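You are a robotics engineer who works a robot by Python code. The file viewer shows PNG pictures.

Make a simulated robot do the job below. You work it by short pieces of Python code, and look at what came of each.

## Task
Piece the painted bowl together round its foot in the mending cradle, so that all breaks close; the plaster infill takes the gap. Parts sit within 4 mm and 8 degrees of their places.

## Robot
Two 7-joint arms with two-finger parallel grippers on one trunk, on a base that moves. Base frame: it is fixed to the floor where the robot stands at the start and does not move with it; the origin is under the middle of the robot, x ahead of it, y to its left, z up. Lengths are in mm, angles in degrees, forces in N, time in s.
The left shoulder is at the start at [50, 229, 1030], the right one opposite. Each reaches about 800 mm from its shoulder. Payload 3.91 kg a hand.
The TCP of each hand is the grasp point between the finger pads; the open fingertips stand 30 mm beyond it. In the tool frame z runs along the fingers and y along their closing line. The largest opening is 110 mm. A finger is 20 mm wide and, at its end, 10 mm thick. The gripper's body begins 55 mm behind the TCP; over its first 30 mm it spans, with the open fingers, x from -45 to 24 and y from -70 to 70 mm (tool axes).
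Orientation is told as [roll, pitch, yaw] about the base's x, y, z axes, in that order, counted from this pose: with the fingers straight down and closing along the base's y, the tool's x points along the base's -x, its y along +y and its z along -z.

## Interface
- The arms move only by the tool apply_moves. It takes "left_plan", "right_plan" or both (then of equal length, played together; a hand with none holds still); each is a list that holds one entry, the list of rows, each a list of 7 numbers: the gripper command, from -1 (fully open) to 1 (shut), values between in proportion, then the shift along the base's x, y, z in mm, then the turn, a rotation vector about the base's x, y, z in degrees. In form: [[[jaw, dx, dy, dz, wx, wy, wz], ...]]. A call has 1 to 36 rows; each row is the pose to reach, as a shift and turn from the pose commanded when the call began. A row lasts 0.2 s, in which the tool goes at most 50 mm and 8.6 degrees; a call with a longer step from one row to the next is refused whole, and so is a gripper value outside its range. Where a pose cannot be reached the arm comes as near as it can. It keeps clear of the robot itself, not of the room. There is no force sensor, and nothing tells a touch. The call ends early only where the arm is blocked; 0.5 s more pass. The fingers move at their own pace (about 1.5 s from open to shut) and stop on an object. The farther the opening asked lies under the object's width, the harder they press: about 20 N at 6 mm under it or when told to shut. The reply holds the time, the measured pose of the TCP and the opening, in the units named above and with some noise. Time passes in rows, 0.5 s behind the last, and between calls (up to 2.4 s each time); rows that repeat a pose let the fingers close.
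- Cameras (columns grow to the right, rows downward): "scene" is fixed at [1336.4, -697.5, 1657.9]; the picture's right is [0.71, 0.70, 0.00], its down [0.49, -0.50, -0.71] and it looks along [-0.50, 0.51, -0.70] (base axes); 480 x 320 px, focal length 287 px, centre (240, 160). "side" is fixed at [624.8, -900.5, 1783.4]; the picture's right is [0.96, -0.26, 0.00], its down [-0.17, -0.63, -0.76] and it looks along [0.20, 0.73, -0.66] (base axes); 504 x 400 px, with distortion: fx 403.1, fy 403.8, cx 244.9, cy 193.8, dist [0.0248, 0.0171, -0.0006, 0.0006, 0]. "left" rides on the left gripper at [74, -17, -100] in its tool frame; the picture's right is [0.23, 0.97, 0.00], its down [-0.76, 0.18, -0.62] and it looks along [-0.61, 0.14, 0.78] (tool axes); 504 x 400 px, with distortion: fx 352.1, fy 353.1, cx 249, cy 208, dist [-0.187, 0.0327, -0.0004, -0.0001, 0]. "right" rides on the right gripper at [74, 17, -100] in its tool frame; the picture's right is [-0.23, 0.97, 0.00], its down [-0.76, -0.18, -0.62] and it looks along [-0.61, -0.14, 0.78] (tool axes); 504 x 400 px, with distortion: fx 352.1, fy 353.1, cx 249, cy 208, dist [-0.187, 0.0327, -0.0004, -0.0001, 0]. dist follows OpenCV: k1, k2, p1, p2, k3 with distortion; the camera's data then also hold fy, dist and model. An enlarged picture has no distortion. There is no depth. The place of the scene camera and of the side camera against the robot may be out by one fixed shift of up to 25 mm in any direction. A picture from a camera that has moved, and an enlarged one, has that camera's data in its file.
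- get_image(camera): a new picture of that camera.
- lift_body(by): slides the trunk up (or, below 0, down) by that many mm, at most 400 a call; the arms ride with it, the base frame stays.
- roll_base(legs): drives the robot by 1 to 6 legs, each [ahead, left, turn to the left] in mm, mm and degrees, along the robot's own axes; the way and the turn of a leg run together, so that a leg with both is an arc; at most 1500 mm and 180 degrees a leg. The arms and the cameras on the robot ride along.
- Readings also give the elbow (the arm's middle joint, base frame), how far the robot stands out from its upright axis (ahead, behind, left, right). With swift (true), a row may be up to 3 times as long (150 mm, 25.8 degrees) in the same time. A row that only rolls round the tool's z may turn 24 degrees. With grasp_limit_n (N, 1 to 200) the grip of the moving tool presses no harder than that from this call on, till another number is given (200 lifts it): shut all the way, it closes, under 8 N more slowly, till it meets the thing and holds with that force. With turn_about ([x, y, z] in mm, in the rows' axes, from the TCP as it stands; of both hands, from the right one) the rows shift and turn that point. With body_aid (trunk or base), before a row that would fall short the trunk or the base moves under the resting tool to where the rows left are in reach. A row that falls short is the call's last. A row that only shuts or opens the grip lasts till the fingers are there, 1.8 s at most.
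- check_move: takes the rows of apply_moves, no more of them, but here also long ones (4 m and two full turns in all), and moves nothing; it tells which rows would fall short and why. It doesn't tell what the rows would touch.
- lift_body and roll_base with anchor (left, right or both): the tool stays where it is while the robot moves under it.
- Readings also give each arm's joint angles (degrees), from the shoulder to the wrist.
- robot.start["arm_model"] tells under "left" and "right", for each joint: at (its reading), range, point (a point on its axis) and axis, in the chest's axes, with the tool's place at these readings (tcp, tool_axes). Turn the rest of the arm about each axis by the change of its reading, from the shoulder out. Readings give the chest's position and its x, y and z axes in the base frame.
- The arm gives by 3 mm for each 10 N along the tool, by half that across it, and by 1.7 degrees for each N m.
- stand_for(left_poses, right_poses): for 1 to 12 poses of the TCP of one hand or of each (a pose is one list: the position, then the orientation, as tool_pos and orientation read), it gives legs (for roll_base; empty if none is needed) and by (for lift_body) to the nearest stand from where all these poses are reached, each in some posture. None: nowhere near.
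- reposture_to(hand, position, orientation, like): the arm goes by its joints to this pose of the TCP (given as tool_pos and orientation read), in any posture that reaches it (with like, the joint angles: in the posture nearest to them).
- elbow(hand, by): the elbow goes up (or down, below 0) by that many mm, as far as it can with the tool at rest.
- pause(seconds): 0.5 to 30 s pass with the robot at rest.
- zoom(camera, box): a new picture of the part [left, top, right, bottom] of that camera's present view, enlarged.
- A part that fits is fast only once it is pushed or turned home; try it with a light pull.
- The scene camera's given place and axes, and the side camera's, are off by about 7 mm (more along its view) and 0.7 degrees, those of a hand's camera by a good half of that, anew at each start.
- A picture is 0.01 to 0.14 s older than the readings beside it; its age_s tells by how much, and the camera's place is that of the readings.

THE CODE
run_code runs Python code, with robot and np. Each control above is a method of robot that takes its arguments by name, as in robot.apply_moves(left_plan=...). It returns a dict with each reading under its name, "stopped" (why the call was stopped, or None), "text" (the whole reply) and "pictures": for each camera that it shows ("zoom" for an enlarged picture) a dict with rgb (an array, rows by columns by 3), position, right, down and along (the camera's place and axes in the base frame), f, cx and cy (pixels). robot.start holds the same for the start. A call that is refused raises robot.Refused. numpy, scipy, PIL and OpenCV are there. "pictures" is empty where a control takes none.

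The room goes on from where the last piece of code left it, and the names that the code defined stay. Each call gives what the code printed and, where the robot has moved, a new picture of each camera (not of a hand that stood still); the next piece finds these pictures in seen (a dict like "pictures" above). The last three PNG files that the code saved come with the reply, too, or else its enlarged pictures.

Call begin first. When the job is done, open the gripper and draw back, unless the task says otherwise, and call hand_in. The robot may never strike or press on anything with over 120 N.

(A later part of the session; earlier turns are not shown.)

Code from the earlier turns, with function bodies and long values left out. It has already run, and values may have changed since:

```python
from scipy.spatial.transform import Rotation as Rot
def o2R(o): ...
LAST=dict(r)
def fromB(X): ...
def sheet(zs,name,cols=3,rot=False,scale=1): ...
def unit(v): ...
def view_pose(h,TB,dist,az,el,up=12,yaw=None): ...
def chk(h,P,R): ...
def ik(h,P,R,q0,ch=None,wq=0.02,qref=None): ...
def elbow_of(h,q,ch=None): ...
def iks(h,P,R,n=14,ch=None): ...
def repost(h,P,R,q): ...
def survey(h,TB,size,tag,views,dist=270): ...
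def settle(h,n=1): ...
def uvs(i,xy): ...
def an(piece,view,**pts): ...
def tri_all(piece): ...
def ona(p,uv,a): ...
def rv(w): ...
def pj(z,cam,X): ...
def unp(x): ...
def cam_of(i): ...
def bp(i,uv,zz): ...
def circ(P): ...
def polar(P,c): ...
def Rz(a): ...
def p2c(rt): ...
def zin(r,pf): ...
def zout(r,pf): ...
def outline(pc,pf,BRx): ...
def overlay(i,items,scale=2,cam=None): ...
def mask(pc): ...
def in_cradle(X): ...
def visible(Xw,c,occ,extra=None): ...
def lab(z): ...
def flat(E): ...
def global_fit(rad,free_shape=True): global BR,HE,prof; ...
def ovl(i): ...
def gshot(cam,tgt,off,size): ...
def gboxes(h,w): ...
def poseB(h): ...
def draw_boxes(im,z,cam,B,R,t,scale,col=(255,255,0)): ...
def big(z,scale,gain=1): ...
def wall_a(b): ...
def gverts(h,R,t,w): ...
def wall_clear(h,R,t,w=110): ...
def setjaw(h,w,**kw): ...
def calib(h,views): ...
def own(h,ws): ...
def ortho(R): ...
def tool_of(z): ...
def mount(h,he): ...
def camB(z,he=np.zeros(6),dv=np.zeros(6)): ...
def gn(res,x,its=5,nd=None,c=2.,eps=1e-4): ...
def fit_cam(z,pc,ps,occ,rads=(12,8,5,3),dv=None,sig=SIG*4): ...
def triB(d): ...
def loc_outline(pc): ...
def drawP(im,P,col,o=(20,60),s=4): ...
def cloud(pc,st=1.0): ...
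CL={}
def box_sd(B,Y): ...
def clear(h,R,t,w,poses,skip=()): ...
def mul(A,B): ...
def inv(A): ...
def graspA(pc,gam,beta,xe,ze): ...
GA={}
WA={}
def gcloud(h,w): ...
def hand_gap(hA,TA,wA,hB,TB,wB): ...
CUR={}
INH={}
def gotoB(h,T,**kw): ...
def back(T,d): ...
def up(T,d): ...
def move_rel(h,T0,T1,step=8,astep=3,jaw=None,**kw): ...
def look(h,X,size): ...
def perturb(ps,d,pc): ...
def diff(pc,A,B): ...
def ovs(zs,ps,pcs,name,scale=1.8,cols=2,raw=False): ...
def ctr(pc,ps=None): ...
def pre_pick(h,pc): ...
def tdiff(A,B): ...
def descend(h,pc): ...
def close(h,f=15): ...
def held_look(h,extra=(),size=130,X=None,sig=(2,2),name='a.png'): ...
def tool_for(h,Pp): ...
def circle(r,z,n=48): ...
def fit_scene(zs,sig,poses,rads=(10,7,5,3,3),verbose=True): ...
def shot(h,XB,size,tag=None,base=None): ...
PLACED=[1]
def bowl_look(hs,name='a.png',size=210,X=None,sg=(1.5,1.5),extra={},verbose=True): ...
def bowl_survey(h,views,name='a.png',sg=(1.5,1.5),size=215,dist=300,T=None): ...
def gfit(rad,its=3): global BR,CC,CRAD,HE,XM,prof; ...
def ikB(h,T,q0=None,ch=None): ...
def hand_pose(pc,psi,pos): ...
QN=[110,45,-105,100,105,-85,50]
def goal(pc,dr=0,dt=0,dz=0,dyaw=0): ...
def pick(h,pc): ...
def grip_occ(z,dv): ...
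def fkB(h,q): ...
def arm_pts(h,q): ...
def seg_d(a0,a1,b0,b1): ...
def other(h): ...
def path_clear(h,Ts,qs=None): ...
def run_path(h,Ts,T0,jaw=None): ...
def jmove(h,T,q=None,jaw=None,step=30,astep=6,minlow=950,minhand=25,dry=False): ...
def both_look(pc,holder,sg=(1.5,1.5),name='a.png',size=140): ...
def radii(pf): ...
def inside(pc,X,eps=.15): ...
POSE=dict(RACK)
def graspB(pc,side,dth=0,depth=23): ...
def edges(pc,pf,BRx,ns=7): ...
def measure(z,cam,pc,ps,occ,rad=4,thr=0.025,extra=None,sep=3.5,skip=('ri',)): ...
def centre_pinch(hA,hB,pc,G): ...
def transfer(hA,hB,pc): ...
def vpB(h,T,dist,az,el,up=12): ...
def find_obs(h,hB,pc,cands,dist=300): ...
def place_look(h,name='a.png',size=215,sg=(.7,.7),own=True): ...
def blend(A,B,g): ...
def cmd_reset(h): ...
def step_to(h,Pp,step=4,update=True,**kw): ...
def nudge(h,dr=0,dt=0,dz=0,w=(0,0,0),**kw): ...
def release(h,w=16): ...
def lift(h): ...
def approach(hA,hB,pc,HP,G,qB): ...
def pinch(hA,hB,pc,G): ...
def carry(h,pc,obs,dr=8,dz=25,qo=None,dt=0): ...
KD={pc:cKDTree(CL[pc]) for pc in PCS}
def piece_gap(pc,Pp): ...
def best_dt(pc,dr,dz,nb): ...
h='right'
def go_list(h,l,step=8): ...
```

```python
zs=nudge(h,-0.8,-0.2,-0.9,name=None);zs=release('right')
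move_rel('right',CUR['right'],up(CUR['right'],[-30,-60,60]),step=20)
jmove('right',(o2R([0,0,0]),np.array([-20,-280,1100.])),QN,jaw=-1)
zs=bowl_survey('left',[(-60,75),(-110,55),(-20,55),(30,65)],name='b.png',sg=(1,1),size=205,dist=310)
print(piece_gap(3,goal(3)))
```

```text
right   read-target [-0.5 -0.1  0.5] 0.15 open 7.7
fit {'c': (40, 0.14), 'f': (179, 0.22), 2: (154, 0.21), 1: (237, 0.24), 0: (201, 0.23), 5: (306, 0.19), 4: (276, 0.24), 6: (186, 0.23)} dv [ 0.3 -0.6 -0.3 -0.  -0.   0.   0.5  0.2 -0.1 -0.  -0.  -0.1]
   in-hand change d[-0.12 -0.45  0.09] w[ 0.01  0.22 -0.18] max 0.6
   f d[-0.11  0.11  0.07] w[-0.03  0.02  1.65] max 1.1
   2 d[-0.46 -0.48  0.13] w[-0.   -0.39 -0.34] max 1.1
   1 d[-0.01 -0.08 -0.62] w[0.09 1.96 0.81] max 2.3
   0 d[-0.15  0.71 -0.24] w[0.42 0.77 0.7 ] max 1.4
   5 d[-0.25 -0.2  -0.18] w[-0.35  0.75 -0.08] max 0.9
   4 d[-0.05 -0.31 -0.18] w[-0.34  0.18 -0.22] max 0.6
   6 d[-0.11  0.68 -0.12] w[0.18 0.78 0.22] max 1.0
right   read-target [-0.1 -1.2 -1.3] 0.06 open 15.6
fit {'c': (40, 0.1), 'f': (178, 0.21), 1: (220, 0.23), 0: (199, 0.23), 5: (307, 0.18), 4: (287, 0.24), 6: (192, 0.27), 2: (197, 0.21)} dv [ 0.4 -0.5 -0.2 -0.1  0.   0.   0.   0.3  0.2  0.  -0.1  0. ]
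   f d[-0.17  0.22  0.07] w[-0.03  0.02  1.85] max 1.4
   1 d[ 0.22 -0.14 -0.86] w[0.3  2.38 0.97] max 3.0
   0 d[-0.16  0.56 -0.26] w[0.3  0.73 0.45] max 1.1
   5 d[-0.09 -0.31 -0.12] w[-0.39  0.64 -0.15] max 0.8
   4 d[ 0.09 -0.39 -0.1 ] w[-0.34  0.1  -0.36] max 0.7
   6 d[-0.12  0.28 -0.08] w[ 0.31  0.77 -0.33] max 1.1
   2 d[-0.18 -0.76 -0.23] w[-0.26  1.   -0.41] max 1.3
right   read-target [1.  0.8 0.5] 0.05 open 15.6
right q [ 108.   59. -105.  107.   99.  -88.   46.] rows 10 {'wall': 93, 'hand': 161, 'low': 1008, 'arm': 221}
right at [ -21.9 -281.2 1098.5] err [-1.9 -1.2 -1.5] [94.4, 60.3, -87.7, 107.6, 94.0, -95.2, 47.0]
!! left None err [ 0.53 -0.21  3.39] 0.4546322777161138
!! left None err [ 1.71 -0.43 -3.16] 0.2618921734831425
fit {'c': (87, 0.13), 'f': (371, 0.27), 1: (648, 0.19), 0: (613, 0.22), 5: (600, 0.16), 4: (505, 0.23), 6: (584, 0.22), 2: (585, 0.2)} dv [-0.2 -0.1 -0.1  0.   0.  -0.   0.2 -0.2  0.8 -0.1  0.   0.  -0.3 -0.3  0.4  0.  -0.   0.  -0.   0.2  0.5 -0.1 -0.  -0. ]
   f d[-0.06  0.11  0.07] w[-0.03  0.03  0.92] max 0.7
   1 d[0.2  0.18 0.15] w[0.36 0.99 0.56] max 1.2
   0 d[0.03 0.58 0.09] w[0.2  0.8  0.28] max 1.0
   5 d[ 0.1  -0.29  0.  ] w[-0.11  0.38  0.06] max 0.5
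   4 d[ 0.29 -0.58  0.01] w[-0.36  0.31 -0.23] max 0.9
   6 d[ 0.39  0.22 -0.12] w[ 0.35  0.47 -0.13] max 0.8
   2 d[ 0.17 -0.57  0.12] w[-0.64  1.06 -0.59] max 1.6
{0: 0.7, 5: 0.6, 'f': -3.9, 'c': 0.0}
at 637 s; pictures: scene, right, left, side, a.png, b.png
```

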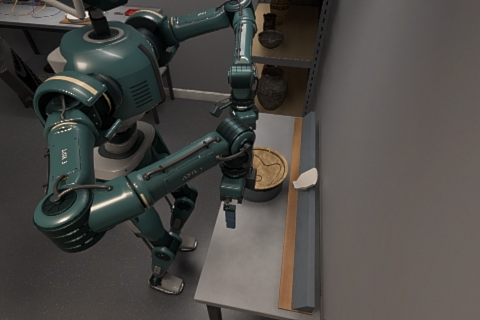

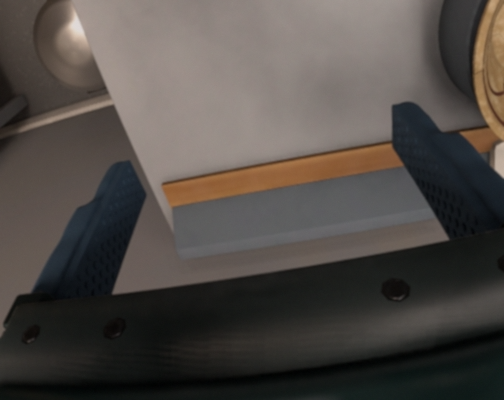

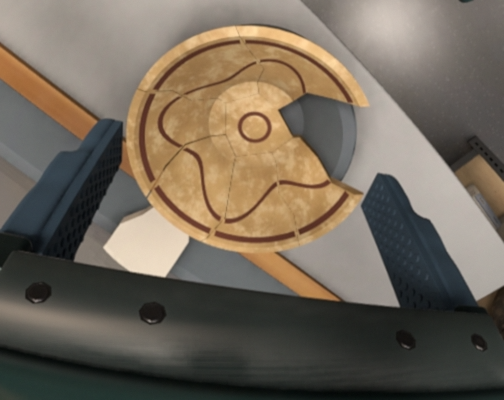

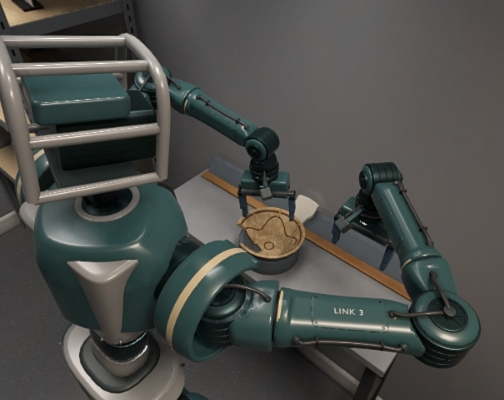

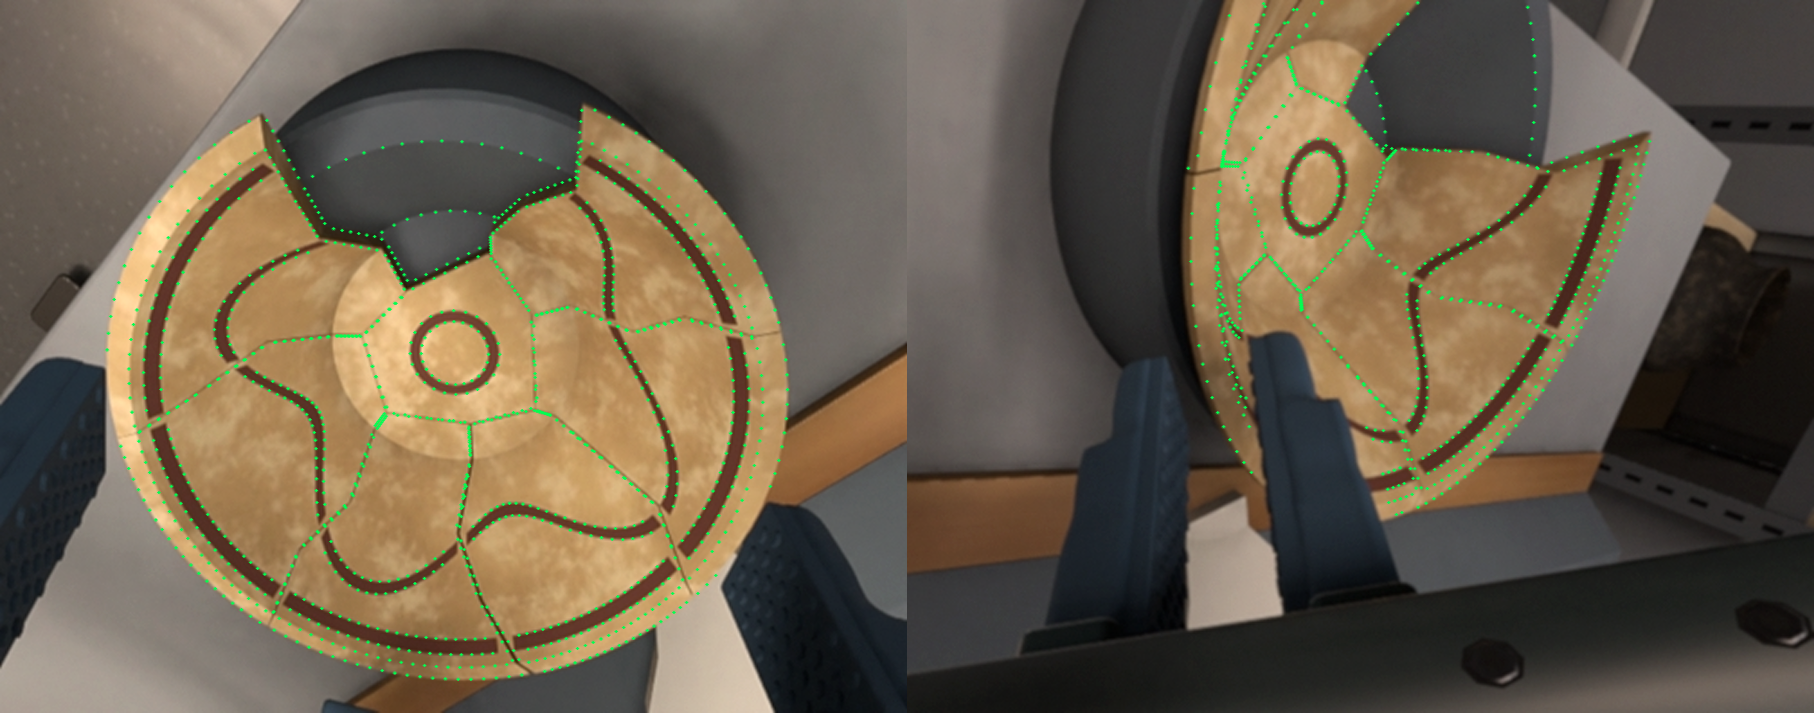

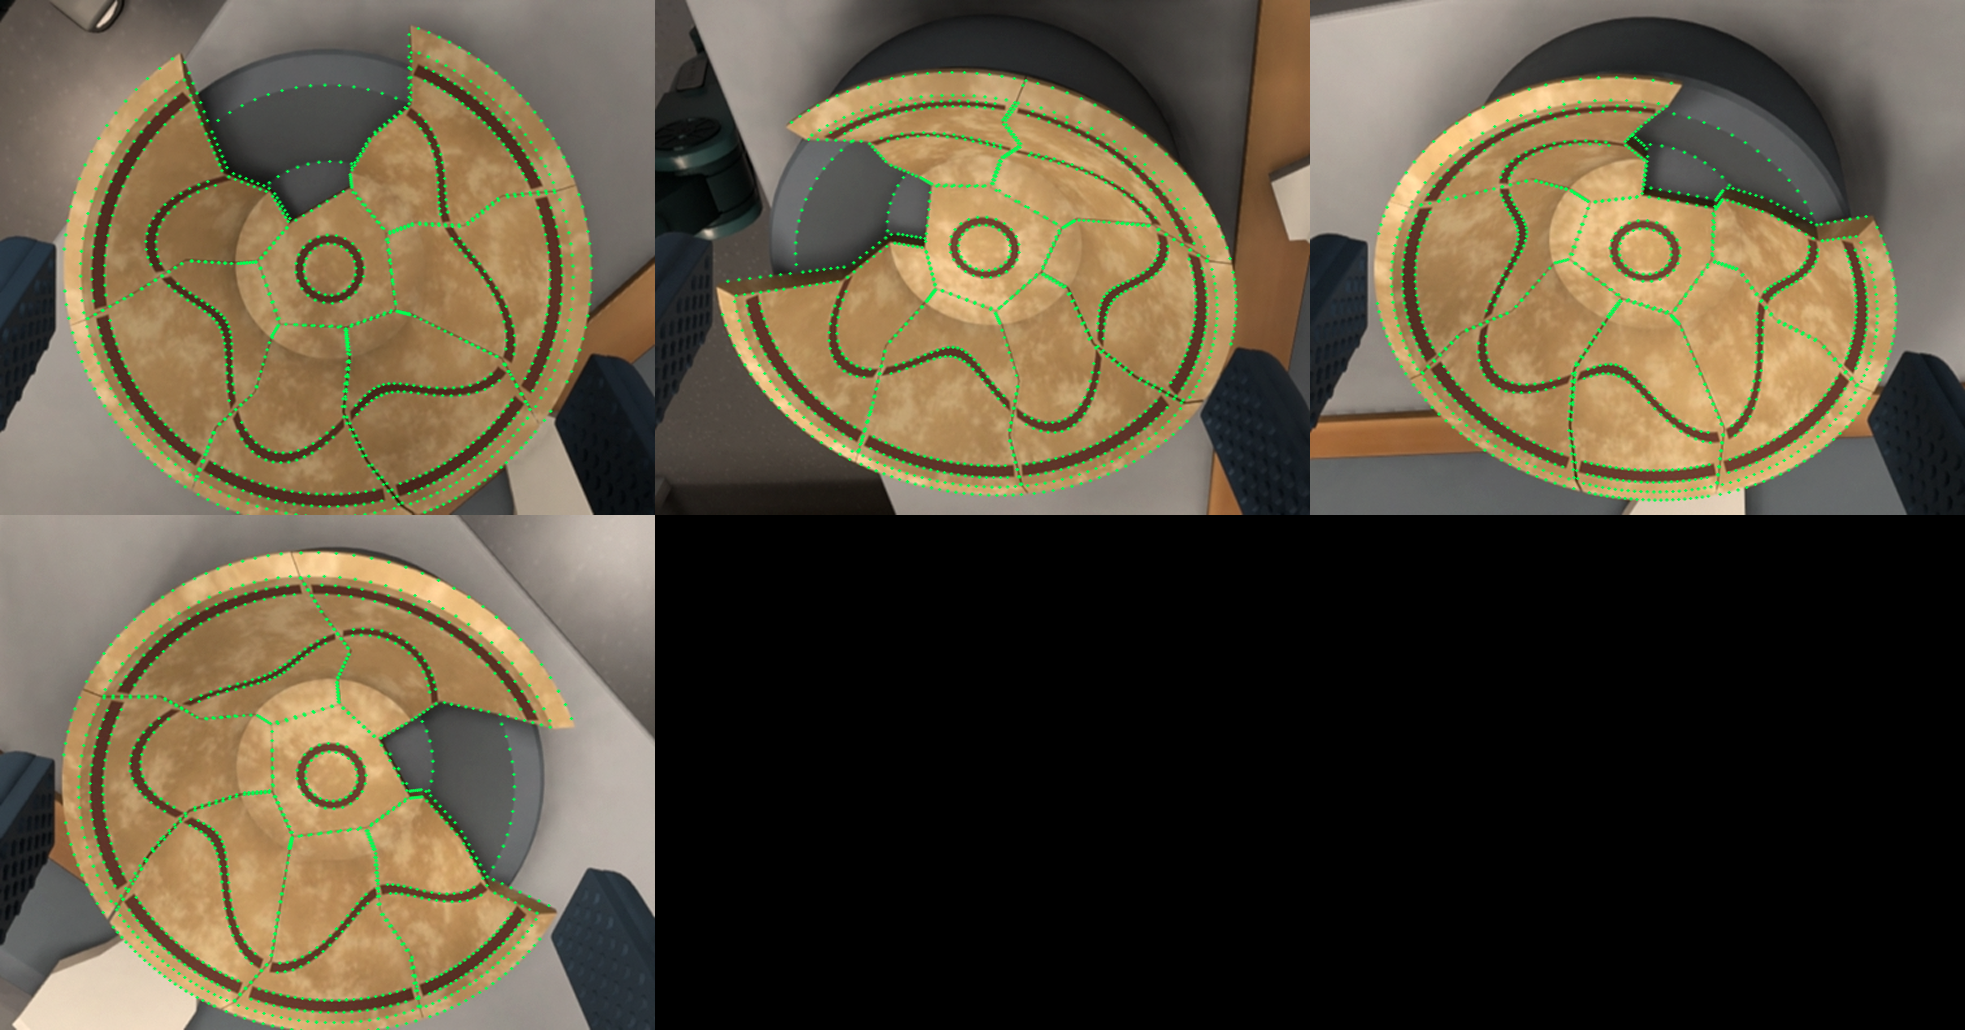

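```python
import inspect
pc=3
T=mul(POSE[pc],GA[pc]);print('ctr',ctr(3),'T',T)
for d in [0,10,22,45,70,90]:
    print(d,clear('right',*back(T,d),WA[3]+11,POSE,skip=('c',)))
print(clear('right',*up(back(T,90),[-25,0,20]),WA[3]+11,POSE,skip=('c',)))
print(clear('right',*up(back(T,140),[-30,-20,35]),WA[3]+11,POSE,skip=('c',)))
for v in [[-6,0,14],[-6,0,30],[-10,-20,50],[-20,-70,70]]:
    T2=up(T,v);P2=mul(T2,inv(GA[3]))
    X=CL[3]@P2[0].T+P2[1]
    dmin=min(KD[p].query((X-POSE[p][1])@POSE[p][0])[0].min() for p in PLACED)
    print(v,clear('right',*T2,WA[3]+11,POSE,skip=('c',3)),'piece to bowl',round(dmin,1),X.min(0).round(),X.max(0).round())
print(ikB('right',T,QN))
print(LAST['right_joint angles'],LAST['left_joint angles'])
print(poseB('left'),poseB('right'))
```

```text
ctr [172.44 -11.51 895.2 ] T (array([[-0.85,  0.04,  0.52],
       [ 0.03,  1.  , -0.02],
       [-0.52, -0.  , -0.85]]), array([163.42, -14.18, 928.97]))
0 {'rack': (3.3, 0), 1: (26.9, 4), 3: (5.5, 0), 4: (27.7, 4), 'wall': 54, 'table': 49}
10 {'rack': (13.3, 0), 3: (5.5, 1), 'wall': 59, 'table': 58}
22 {'rack': (25.3, 0), 3: (10.2, 1), 'wall': 65, 'table': 68}
45 {'wall': 77, 'table': 87}
70 {'wall': 90, 'table': 109}
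90 {'wall': 101, 'table': 126}
{'wall': 126, 'table': 146}
{'wall': 157, 'table': 204}
[-6, 0, 14] {'rack': (18.4, 0), 'wall': 60, 'table': 63} piece to bowl 48.4 [122. -53. 871.] [198.  23. 944.]
[-6, 0, 30] {'wall': 60, 'table': 79} piece to bowl 38.4 [122. -53. 887.] [198.  23. 960.]
[-10, -20, 50] {'wall': 64, 'table': 99} piece to bowl 22.3 [118. -73. 907.] [194.   3. 980.]
[-20, -70, 70] {'wall': 73, 'table': 119} piece to bowl 17.6 [ 108. -123.  927.] [ 184.  -47. 1000.]
(array([ 68.,   7., -84.,  63.,  41., -68.,  65.]), np.float64(0.0), 30, array([-120., -244., 1133.]))
[94.8, 60.2, -88.1, 107.4, 94.2, -95.2, 46.9] [107.1, 11.0, -104.9, 97.7, 104.1, -71.0, 111.1]
(array([[-0.89, -0.46,  0.03],
       [-0.46,  0.88, -0.1 ],
       [ 0.02, -0.1 , -0.99]]), array([ -47.25,  -36.08, 1079.  ])) (array([[-1., -0., -0.],
       [-0.,  1., -0.],
       [ 0.,  0., -1.]]), array([ -21.85, -279.77, 1098.1 ]))
at 637 s; pictures: none, as the robot has not moved
```

```python
jmove('left',(o2R([0,0,0]),np.array([-20,260,1100.])),QN)
hA,hB,pc='right','left',3
T=mul(POSE[pc],GA[pc]); jmove(hA,up(back(T,140),[-30,-20,35]),QN,minlow=990)
jaw=1-(WA[pc]+11)/55
gotoB(hA,up(back(T,90),[-25,0,20]),jaw=jaw);gotoB(hA,back(T,22),step=15);settle(hA)
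z=look(hA,ctr(pc),135);ps=fit_scene([z],{pc:(.2,.2)},POSE);print(diff(pc,ps[pc],POSE[pc]))
ovs([z],ps,[pc],'a.png',1.5)
```

```text
left q [ 108.   57. -104.  109.  100.  -88.   51.] rows 10 {'wall': 221, 'hand': 135, 'low': 1045, 'arm': 180}
left at [ -21.2  260.6 1100.2] err [-1.2  0.6  0.2] [112.2, 56.3, -109.6, 109.0, 101.1, -85.2, 50.5]
right q [  98.   20. -100.  101.   65.  -79.   87.] rows 10 {'wall': 156, 'hand': 149, 'low': 1052, 'arm': 179}
right at [  63.5  -32.3 1085.3] err [ 3.  -1.1  1.9] [93.8, 20.5, -94.2, 100.3, 61.5, -82.9, 84.5]
fit {3: (53, 0.06)} dv [-0.   1.   0.4  0.  -0.   0. ]
d[-0.   -0.09 -0.04] w[ 0.02 -0.    0.01] max 0.1
at 645 s; pictures: scene, right, left, side, a.png
```

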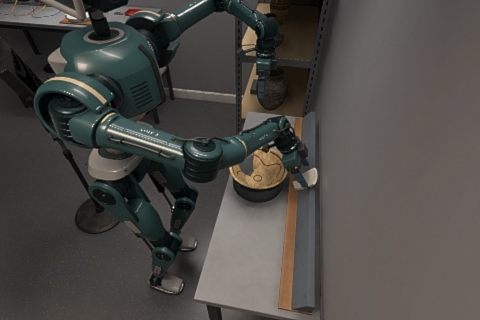

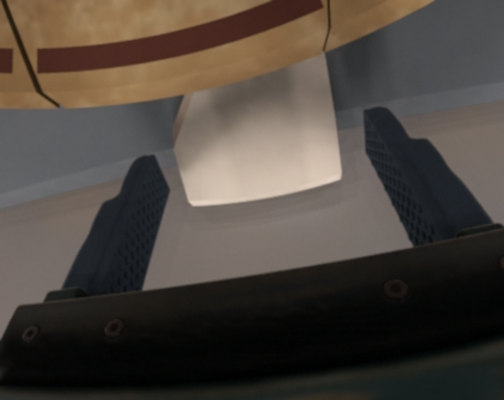

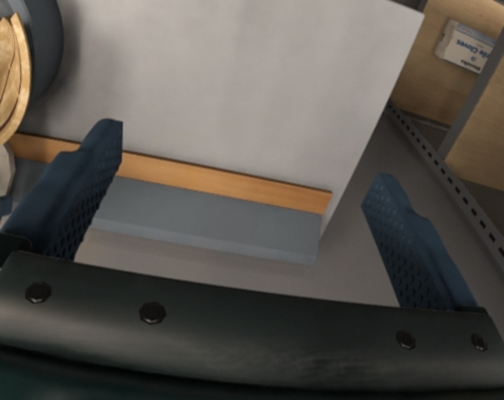

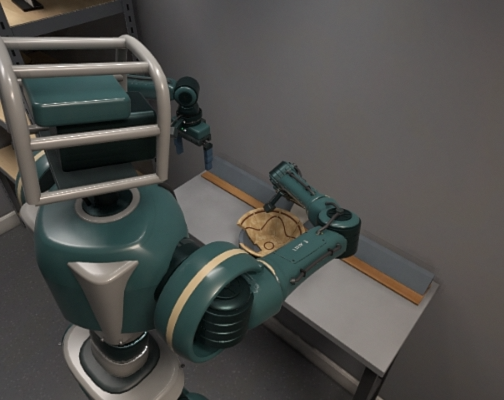

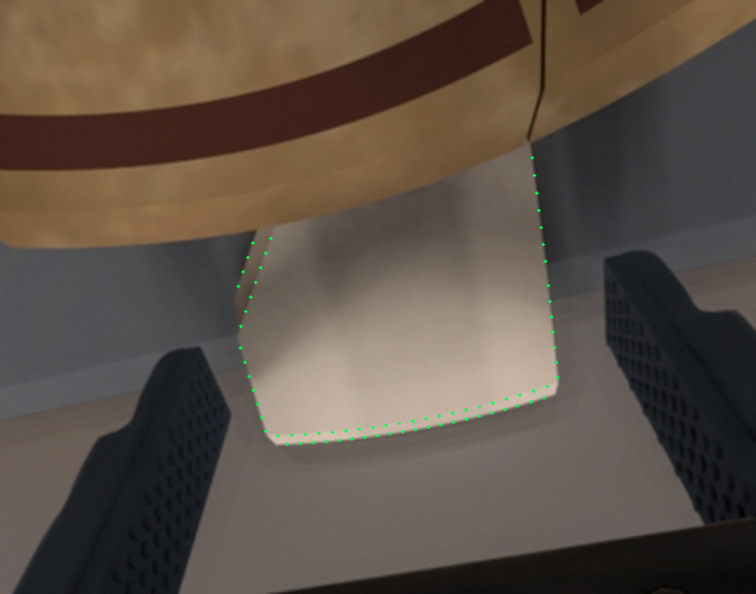

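```python
h=hA
move_rel(h,CUR[h],T,step=5);settle(h)
z1=look(h,ctr(pc),135);ps=fit_scene([z1],{pc:(.2,.2)},POSE);e=tdiff(CUR[h],T);print('tool err',e)
assert np.abs(e[0]).max()<2
close(h);z2=look(h,ctr(pc),135);ps=fit_scene([z2],{pc:(2,2)},POSE);print('moved',diff(pc,ps[pc],POSE[pc]))
INH[h]=(pc,mul(inv(CUR[h]),ps[pc]));ovs([z1,z2],ps,[pc],'a.png',1.5)
print(LAST['right_opening'])
```

```text
right   read-target [-1.2 -0.8  0.1] 0.38 open 86.0
fit {3: (46, 0.08)} dv [ 0.8  0.4  0.2 -0.  -0.   0. ]
tool err (array([ 0.42, -0.81, -0.26]), array([ 0.26,  0.16, -0.04]))
opening 74.5 None
fit {3: (35, 0.04)} dv [ 0.1  0.1  0.   0.  -0.   0. ]
moved d[-0.97 -1.11 -0.44] w[ 0.35 -0.05 -0.66] max 2.2
74.5
at 649 s; pictures: scene, right, side, a.png
```

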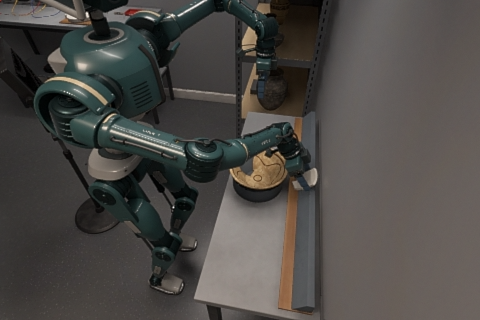

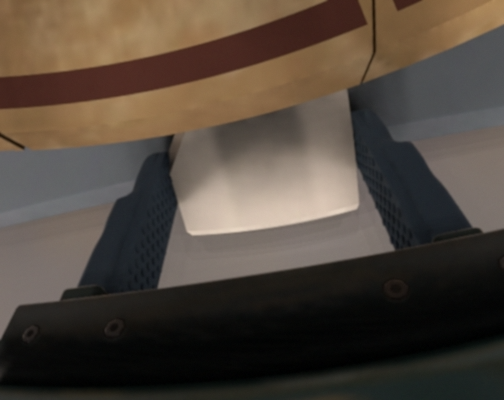

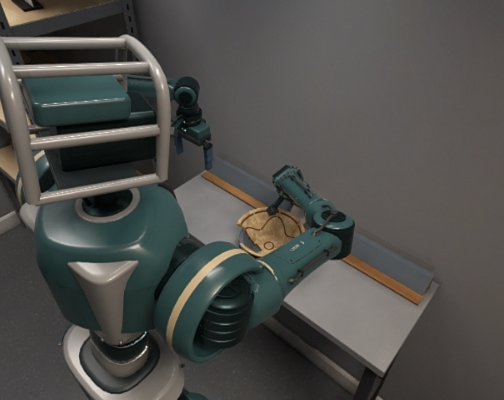

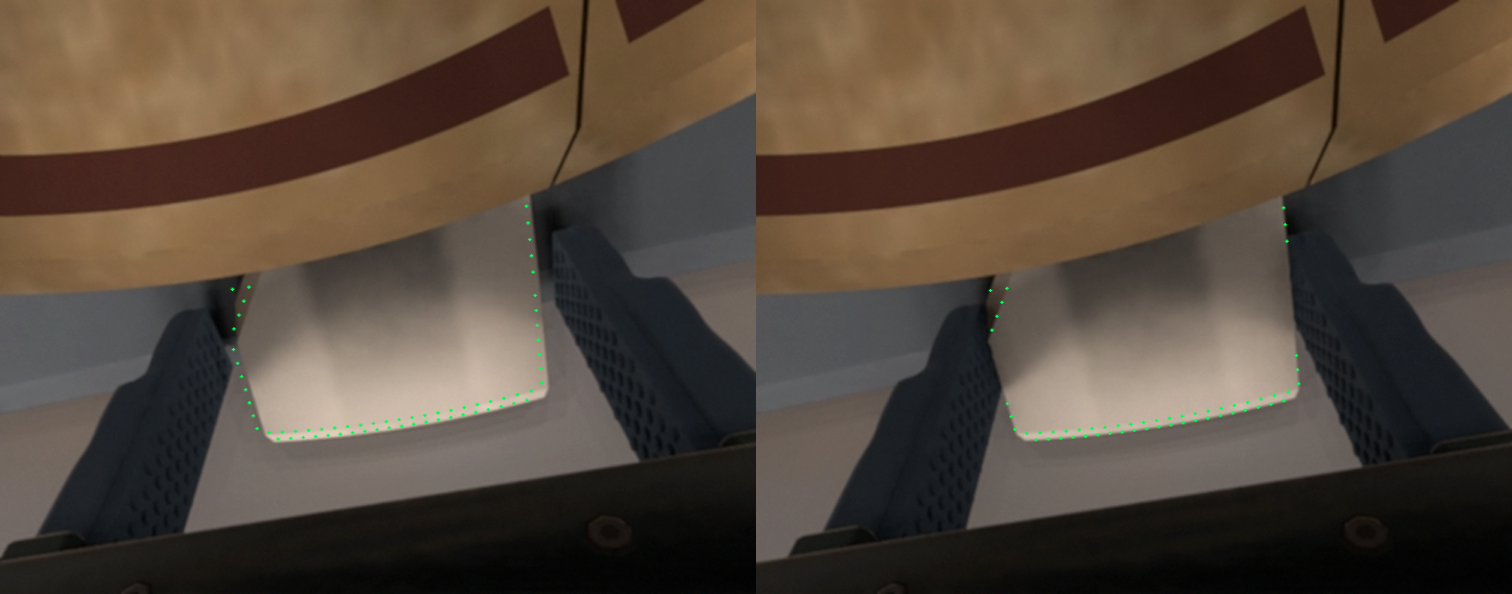

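```python
move_rel(h,CUR[h],up(CUR[h],[-4,0,14]),step=3);z,ps=held_look(h,name=None)
print('vs planned grasp',diff(pc,mul(GA[pc],INH[h][1]),(np.eye(3),np.zeros(3))),LAST['right_opening'])
d=mul(GA[pc],INH[h][1]);assert np.degrees(Rot.from_matrix(d[0]).magnitude())<10
move_rel(h,CUR[h],up(CUR[h],[-2,-25,25]),step=6);z,ps=held_look(h,name='a.png')
print('vs planned grasp',diff(pc,mul(GA[pc],INH[h][1]),(np.eye(3),np.zeros(3))),LAST['right_opening'])
```

```text
right   read-target [ 0.9 -1.1  0.7] 0.09 open 74.5
fit {3: (44, 0.06)} dv [ 0.  0. -0.  0. -0. -0.]
in-hand change d[-0.17 -0.08  0.22] w[0.03 0.5  0.14] max 0.8
vs planned grasp d[ 0.19  0.01 -0.1 ] w[ 0.61  0.27 -0.41] max 0.8 74.5
right   read-target [ 0.2  0.7 -0.2] 0.1 open 74.5
fit {3: (71, 0.11)} dv [ 0.  0. -0. -0. -0. -0.]
in-hand change d[-0.08 -0.02  0.01] w[ 0.15 -0.02  0.39] max 0.3
vs planned grasp d[ 0.11 -0.01 -0.09] w[ 0.76  0.25 -0.02] max 0.9 74.5
at 652 s; pictures: scene, right, side, a.png
```

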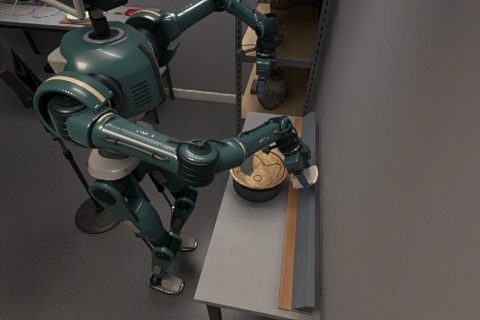

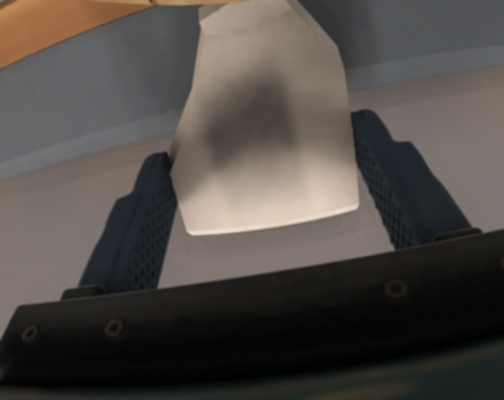

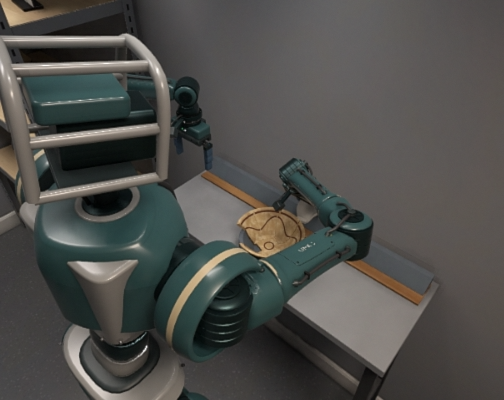

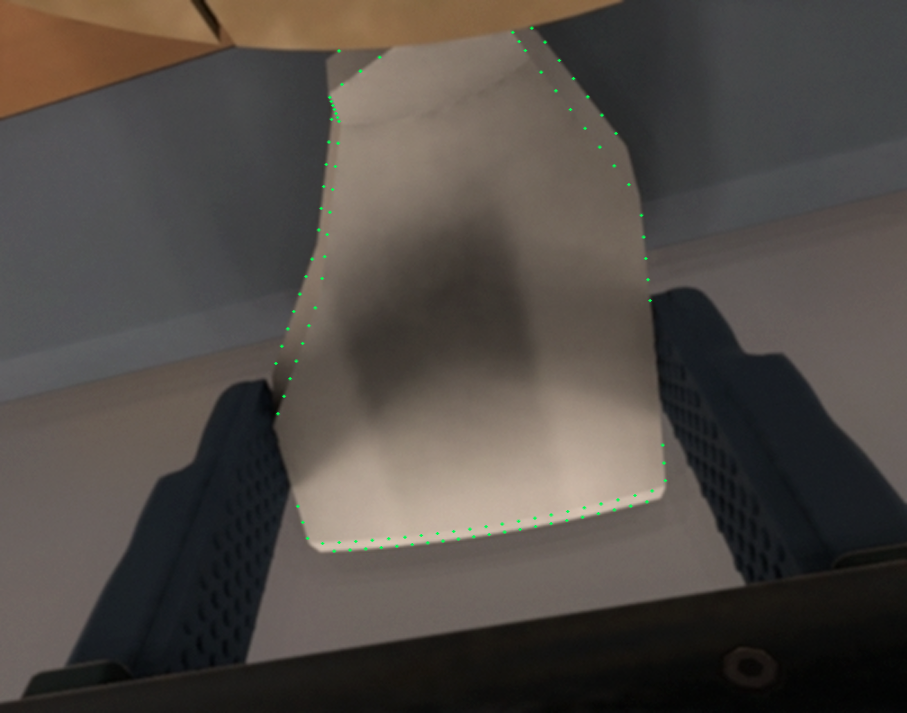

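```python
def held_bowl(T,h=h):
    P2=mul(T,INH[h][1]);X=CL[3]@P2[0].T+P2[1]
    return round(min(KD[p].query((X-POSE[p][1])@POSE[p][0])[0].min() for p in PLACED),1)
T0=CUR[h];T1=up(T0,[0,-120,25]);T2=up(T1,[-70,-80,0])
ok=True
for A,B in [(T0,T1),(T1,T2)]:
    for u in np.linspace(0,1,6):
        Tt=(A[0],A[1]+(B[1]-A[1])*u);c=clear(h,*Tt,80,POSE,skip=(3,'c'));hb=held_bowl(Tt);print(u.round(1),hb,c)
        ok&=hb>15 and all((v[0] if isinstance(v,tuple) else v)>15 for v in c.values())
assert ok
move_rel(h,T0,T1,step=12);move_rel(h,T1,T2,step=12)
HP=hand_pose(3,100,[25,-260,890]);GBc=graspB(3,1)
print(ikB('right',tool_for('right',HP),QN));print(ikB('left',mul(HP,GBc),QN))
Tb=mul(HP,GBc);print(hand_gap('right',tool_for('right',HP),WA[3]+12,'left',Tb,24),clear('left',*Tb,24,POSE,skip=(3,'c')))
print(clear('left',*up(back(Tb,130),50),24,POSE,skip=(3,'c')),up(back(Tb,130),50)[1])
print(clear('right',*tool_for('right',HP),80,POSE,skip=(3,'c')))
```

```text
0.0 30.5 {'wall': 61, 'table': 89}
0.2 31.3 {'wall': 61, 'table': 94}
0.4 35.7 {'wall': 61, 'table': 99}
0.6 45.4 {'wall': 60, 'table': 104}
0.8 59.7 {'wall': 60, 'table': 109}
1.0 76.3 {'wall': 60, 'table': 114}
0.0 76.3 {'wall': 60, 'table': 114}
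0.2 80.6 {'wall': 73, 'table': 114}
0.4 85.3 {'wall': 87, 'table': 114}
0.6 90.5 {'wall': 101, 'table': 114}
0.8 97.8 {'wall': 115, 'table': 114}
1.0 106.8 {'wall': 128, 'table': 114}
right   read-target [ 2.4 -0.2 -0.1] 0.09 open 74.5
right   read-target [-0.   1.1  0.3] 0.04 open 74.5
(array([ 67.,  53., -78.,  90., 106., -69., -69.]), np.float64(0.0), 46, array([-224., -461., 1162.]))
(array([ 68.,   4., -82.,  79.,  72., -54.,  82.]), np.float64(0.0), 27, array([-117.,  236., 1122.]))
(21.6, 4) {'wall': 192, 'table': 82}
{'wall': 207, 'table': 235} [  -6.34  -82.27 1121.25]
{'wall': 142, 'table': 81}
at 657 s; pictures: scene, right, side
```

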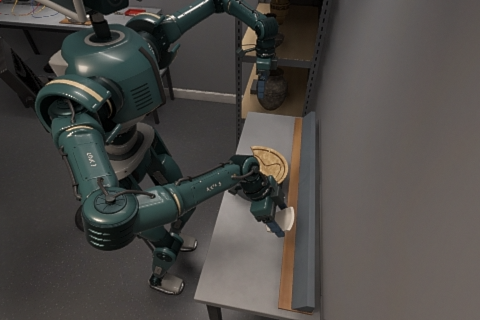

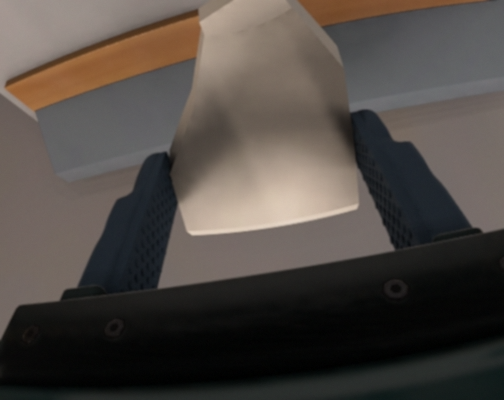

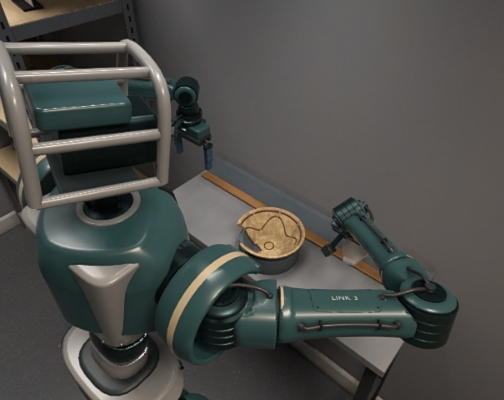

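```python
approach(hA,hB,pc,HP,GBc,QN)
```

```text
right q [ 68.  54. -77.  91. 107. -71. -67.] rows 24 {'wall': 115, 'hand': 356, 'low': 910, 'arm': 387}
right at [  20.3 -203.3  980. ] err [ 1.6 -1.3 -1.7] [76.9, 54.0, -90.4, 90.5, 112.7, -64.4, -70.1]
right   read-target [-0.1  1.8  0.1] 0.26 open 74.5
fit {3: (91, 0.09)} dv [ 0. -0.  0. -0. -0. -0.]
in-hand change d[ 0.05  0.06 -0.18] w[-0.01 -0.35  0.02] max 0.5
gap (20.9, 4) {6: (29.8, 2), 'wall': 192, 'table': 82}
left q [ 84.  19. -78.  98.  88. -64.  88.] rows 12 {'wall': 206, 'hand': 92, 'low': 1059, 'arm': 113}
left at [  -2.1  -81.6 1121.3] err [ 3.8  0.3 -0.9] [99.6, 20.0, -96.2, 97.3, 101.3, -49.0, 86.0]
left q [ 69.   9. -81.  85.  73. -57.  83.] rows 10 {'wall': 196, 'hand': 35, 'low': 959, 'arm': 93}
left at [   2.2 -138.1  996.3] err [-1.5  0.2 -0.1] [87.4, 7.7, -104.6, 85.1, 90.6, -37.9, 86.8]
fit {3: (138, 0.11)} dv [ 0.1  0.5 -0.2 -0.  -0.   0.  -0.1 -0.5  0.2 -0.   0.  -0. ]
in-hand change d[-0.02 -0.02  0.11] w[-0.15  0.38 -0.19] max 0.5
tool vs pre-pinch (array([ 1.83, -0.24, -0.7 ]), array([-0.35,  0.04, -0.04]))
at 669 s; pictures: scene, right, left, side, a.png
```

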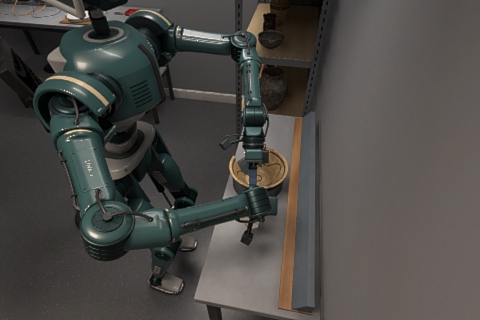

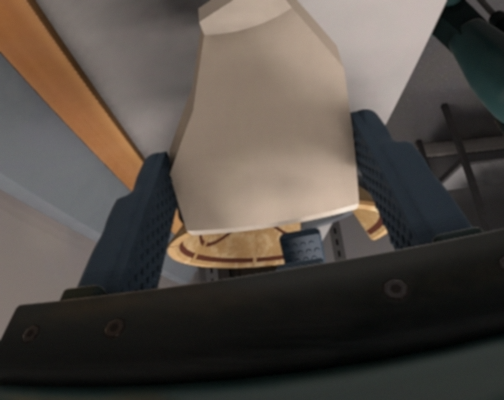

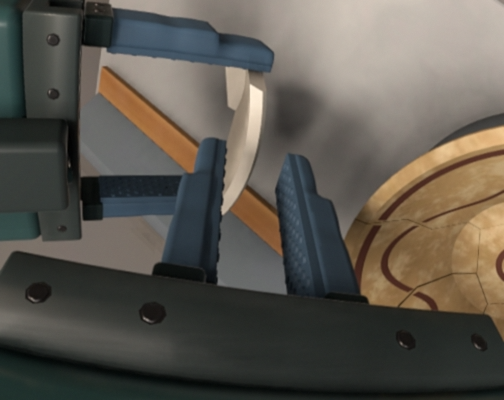

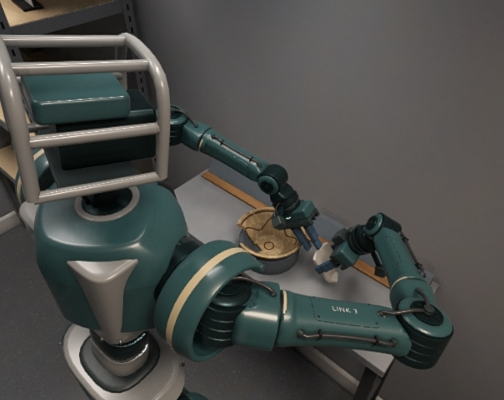

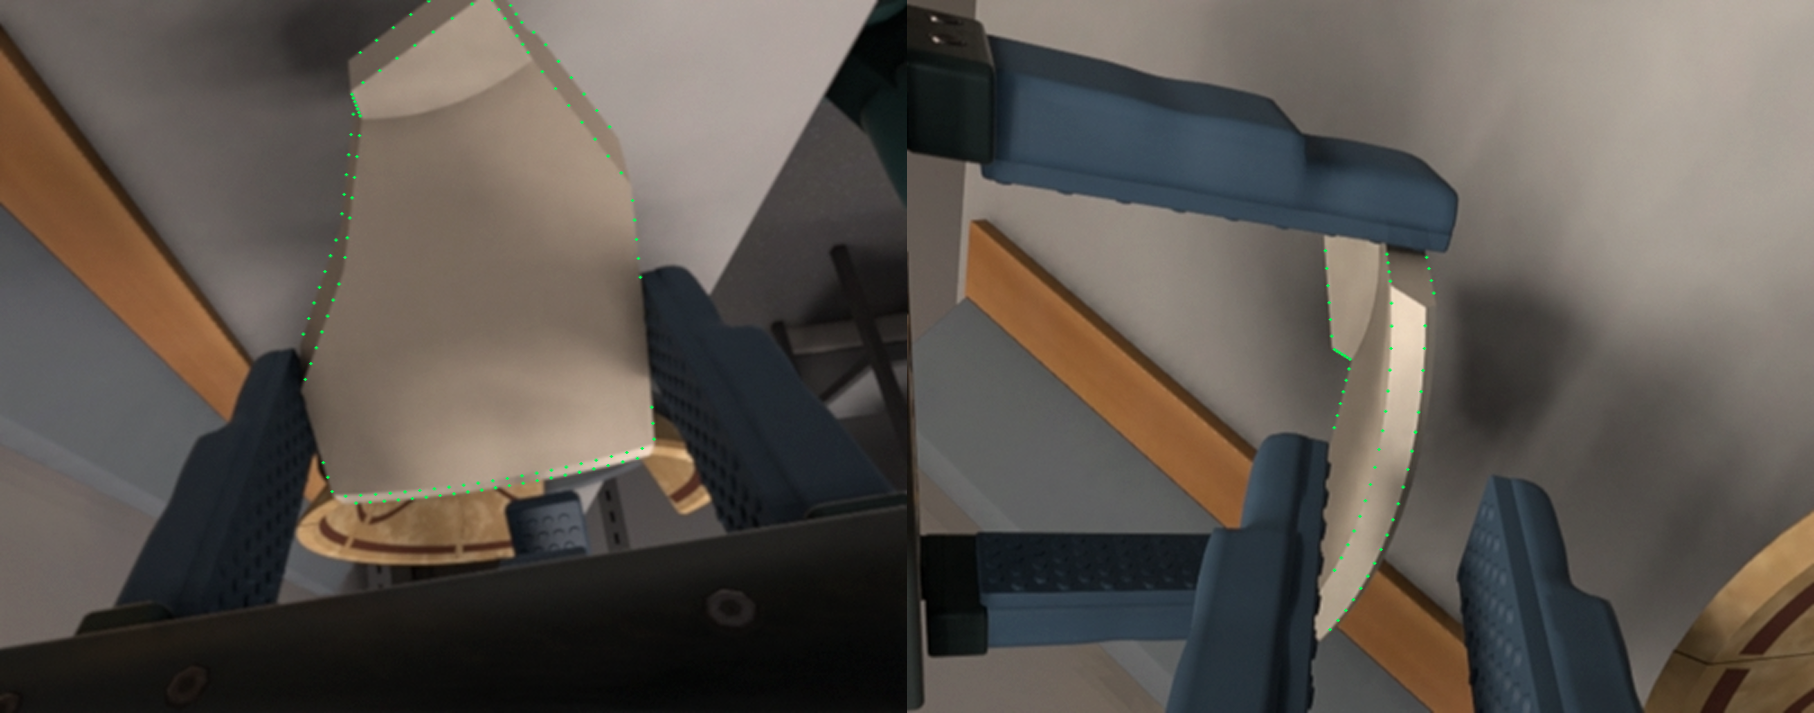

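```python
pinch(hA,hB,pc,GBc)
```

```text
left   read-target [ 0.7 -1.  -0.3] 0.52 open 24.5
fit {3: (126, 0.14)} dv [-0.   0.1 -0.1 -0.  -0.  -0.   0.1 -0.3  0.3 -0.   0.   0. ]
in-hand change d[-0.02 -0.01 -0.03] w[-0.04 -0.05 -0.05] max 0.1
tool vs pinch (array([0.12, 0.56, 0.23]), array([-0.35,  0.02, -0.07]))
opening 7.5 None
right   read-target [ 0.5  0.3 -0.2] 0.43 open 87.5
fit {3: (135, 0.14)} dv [ 0.1 -0.1 -0.1  0.   0.   0.  -0.1 -0.   0.2 -0.   0.  -0. ]
in-hand change d[ 1.03  0.07 -0.42] w[ 0.16 -0.36 -0.01] max 1.4
vs planned pinch d[ 0.48 -0.06  0.31] w[ 0.1  -0.01 -0.05] max 0.6 7.5
at 677 s; pictures: scene, right, left, side, a.png
```

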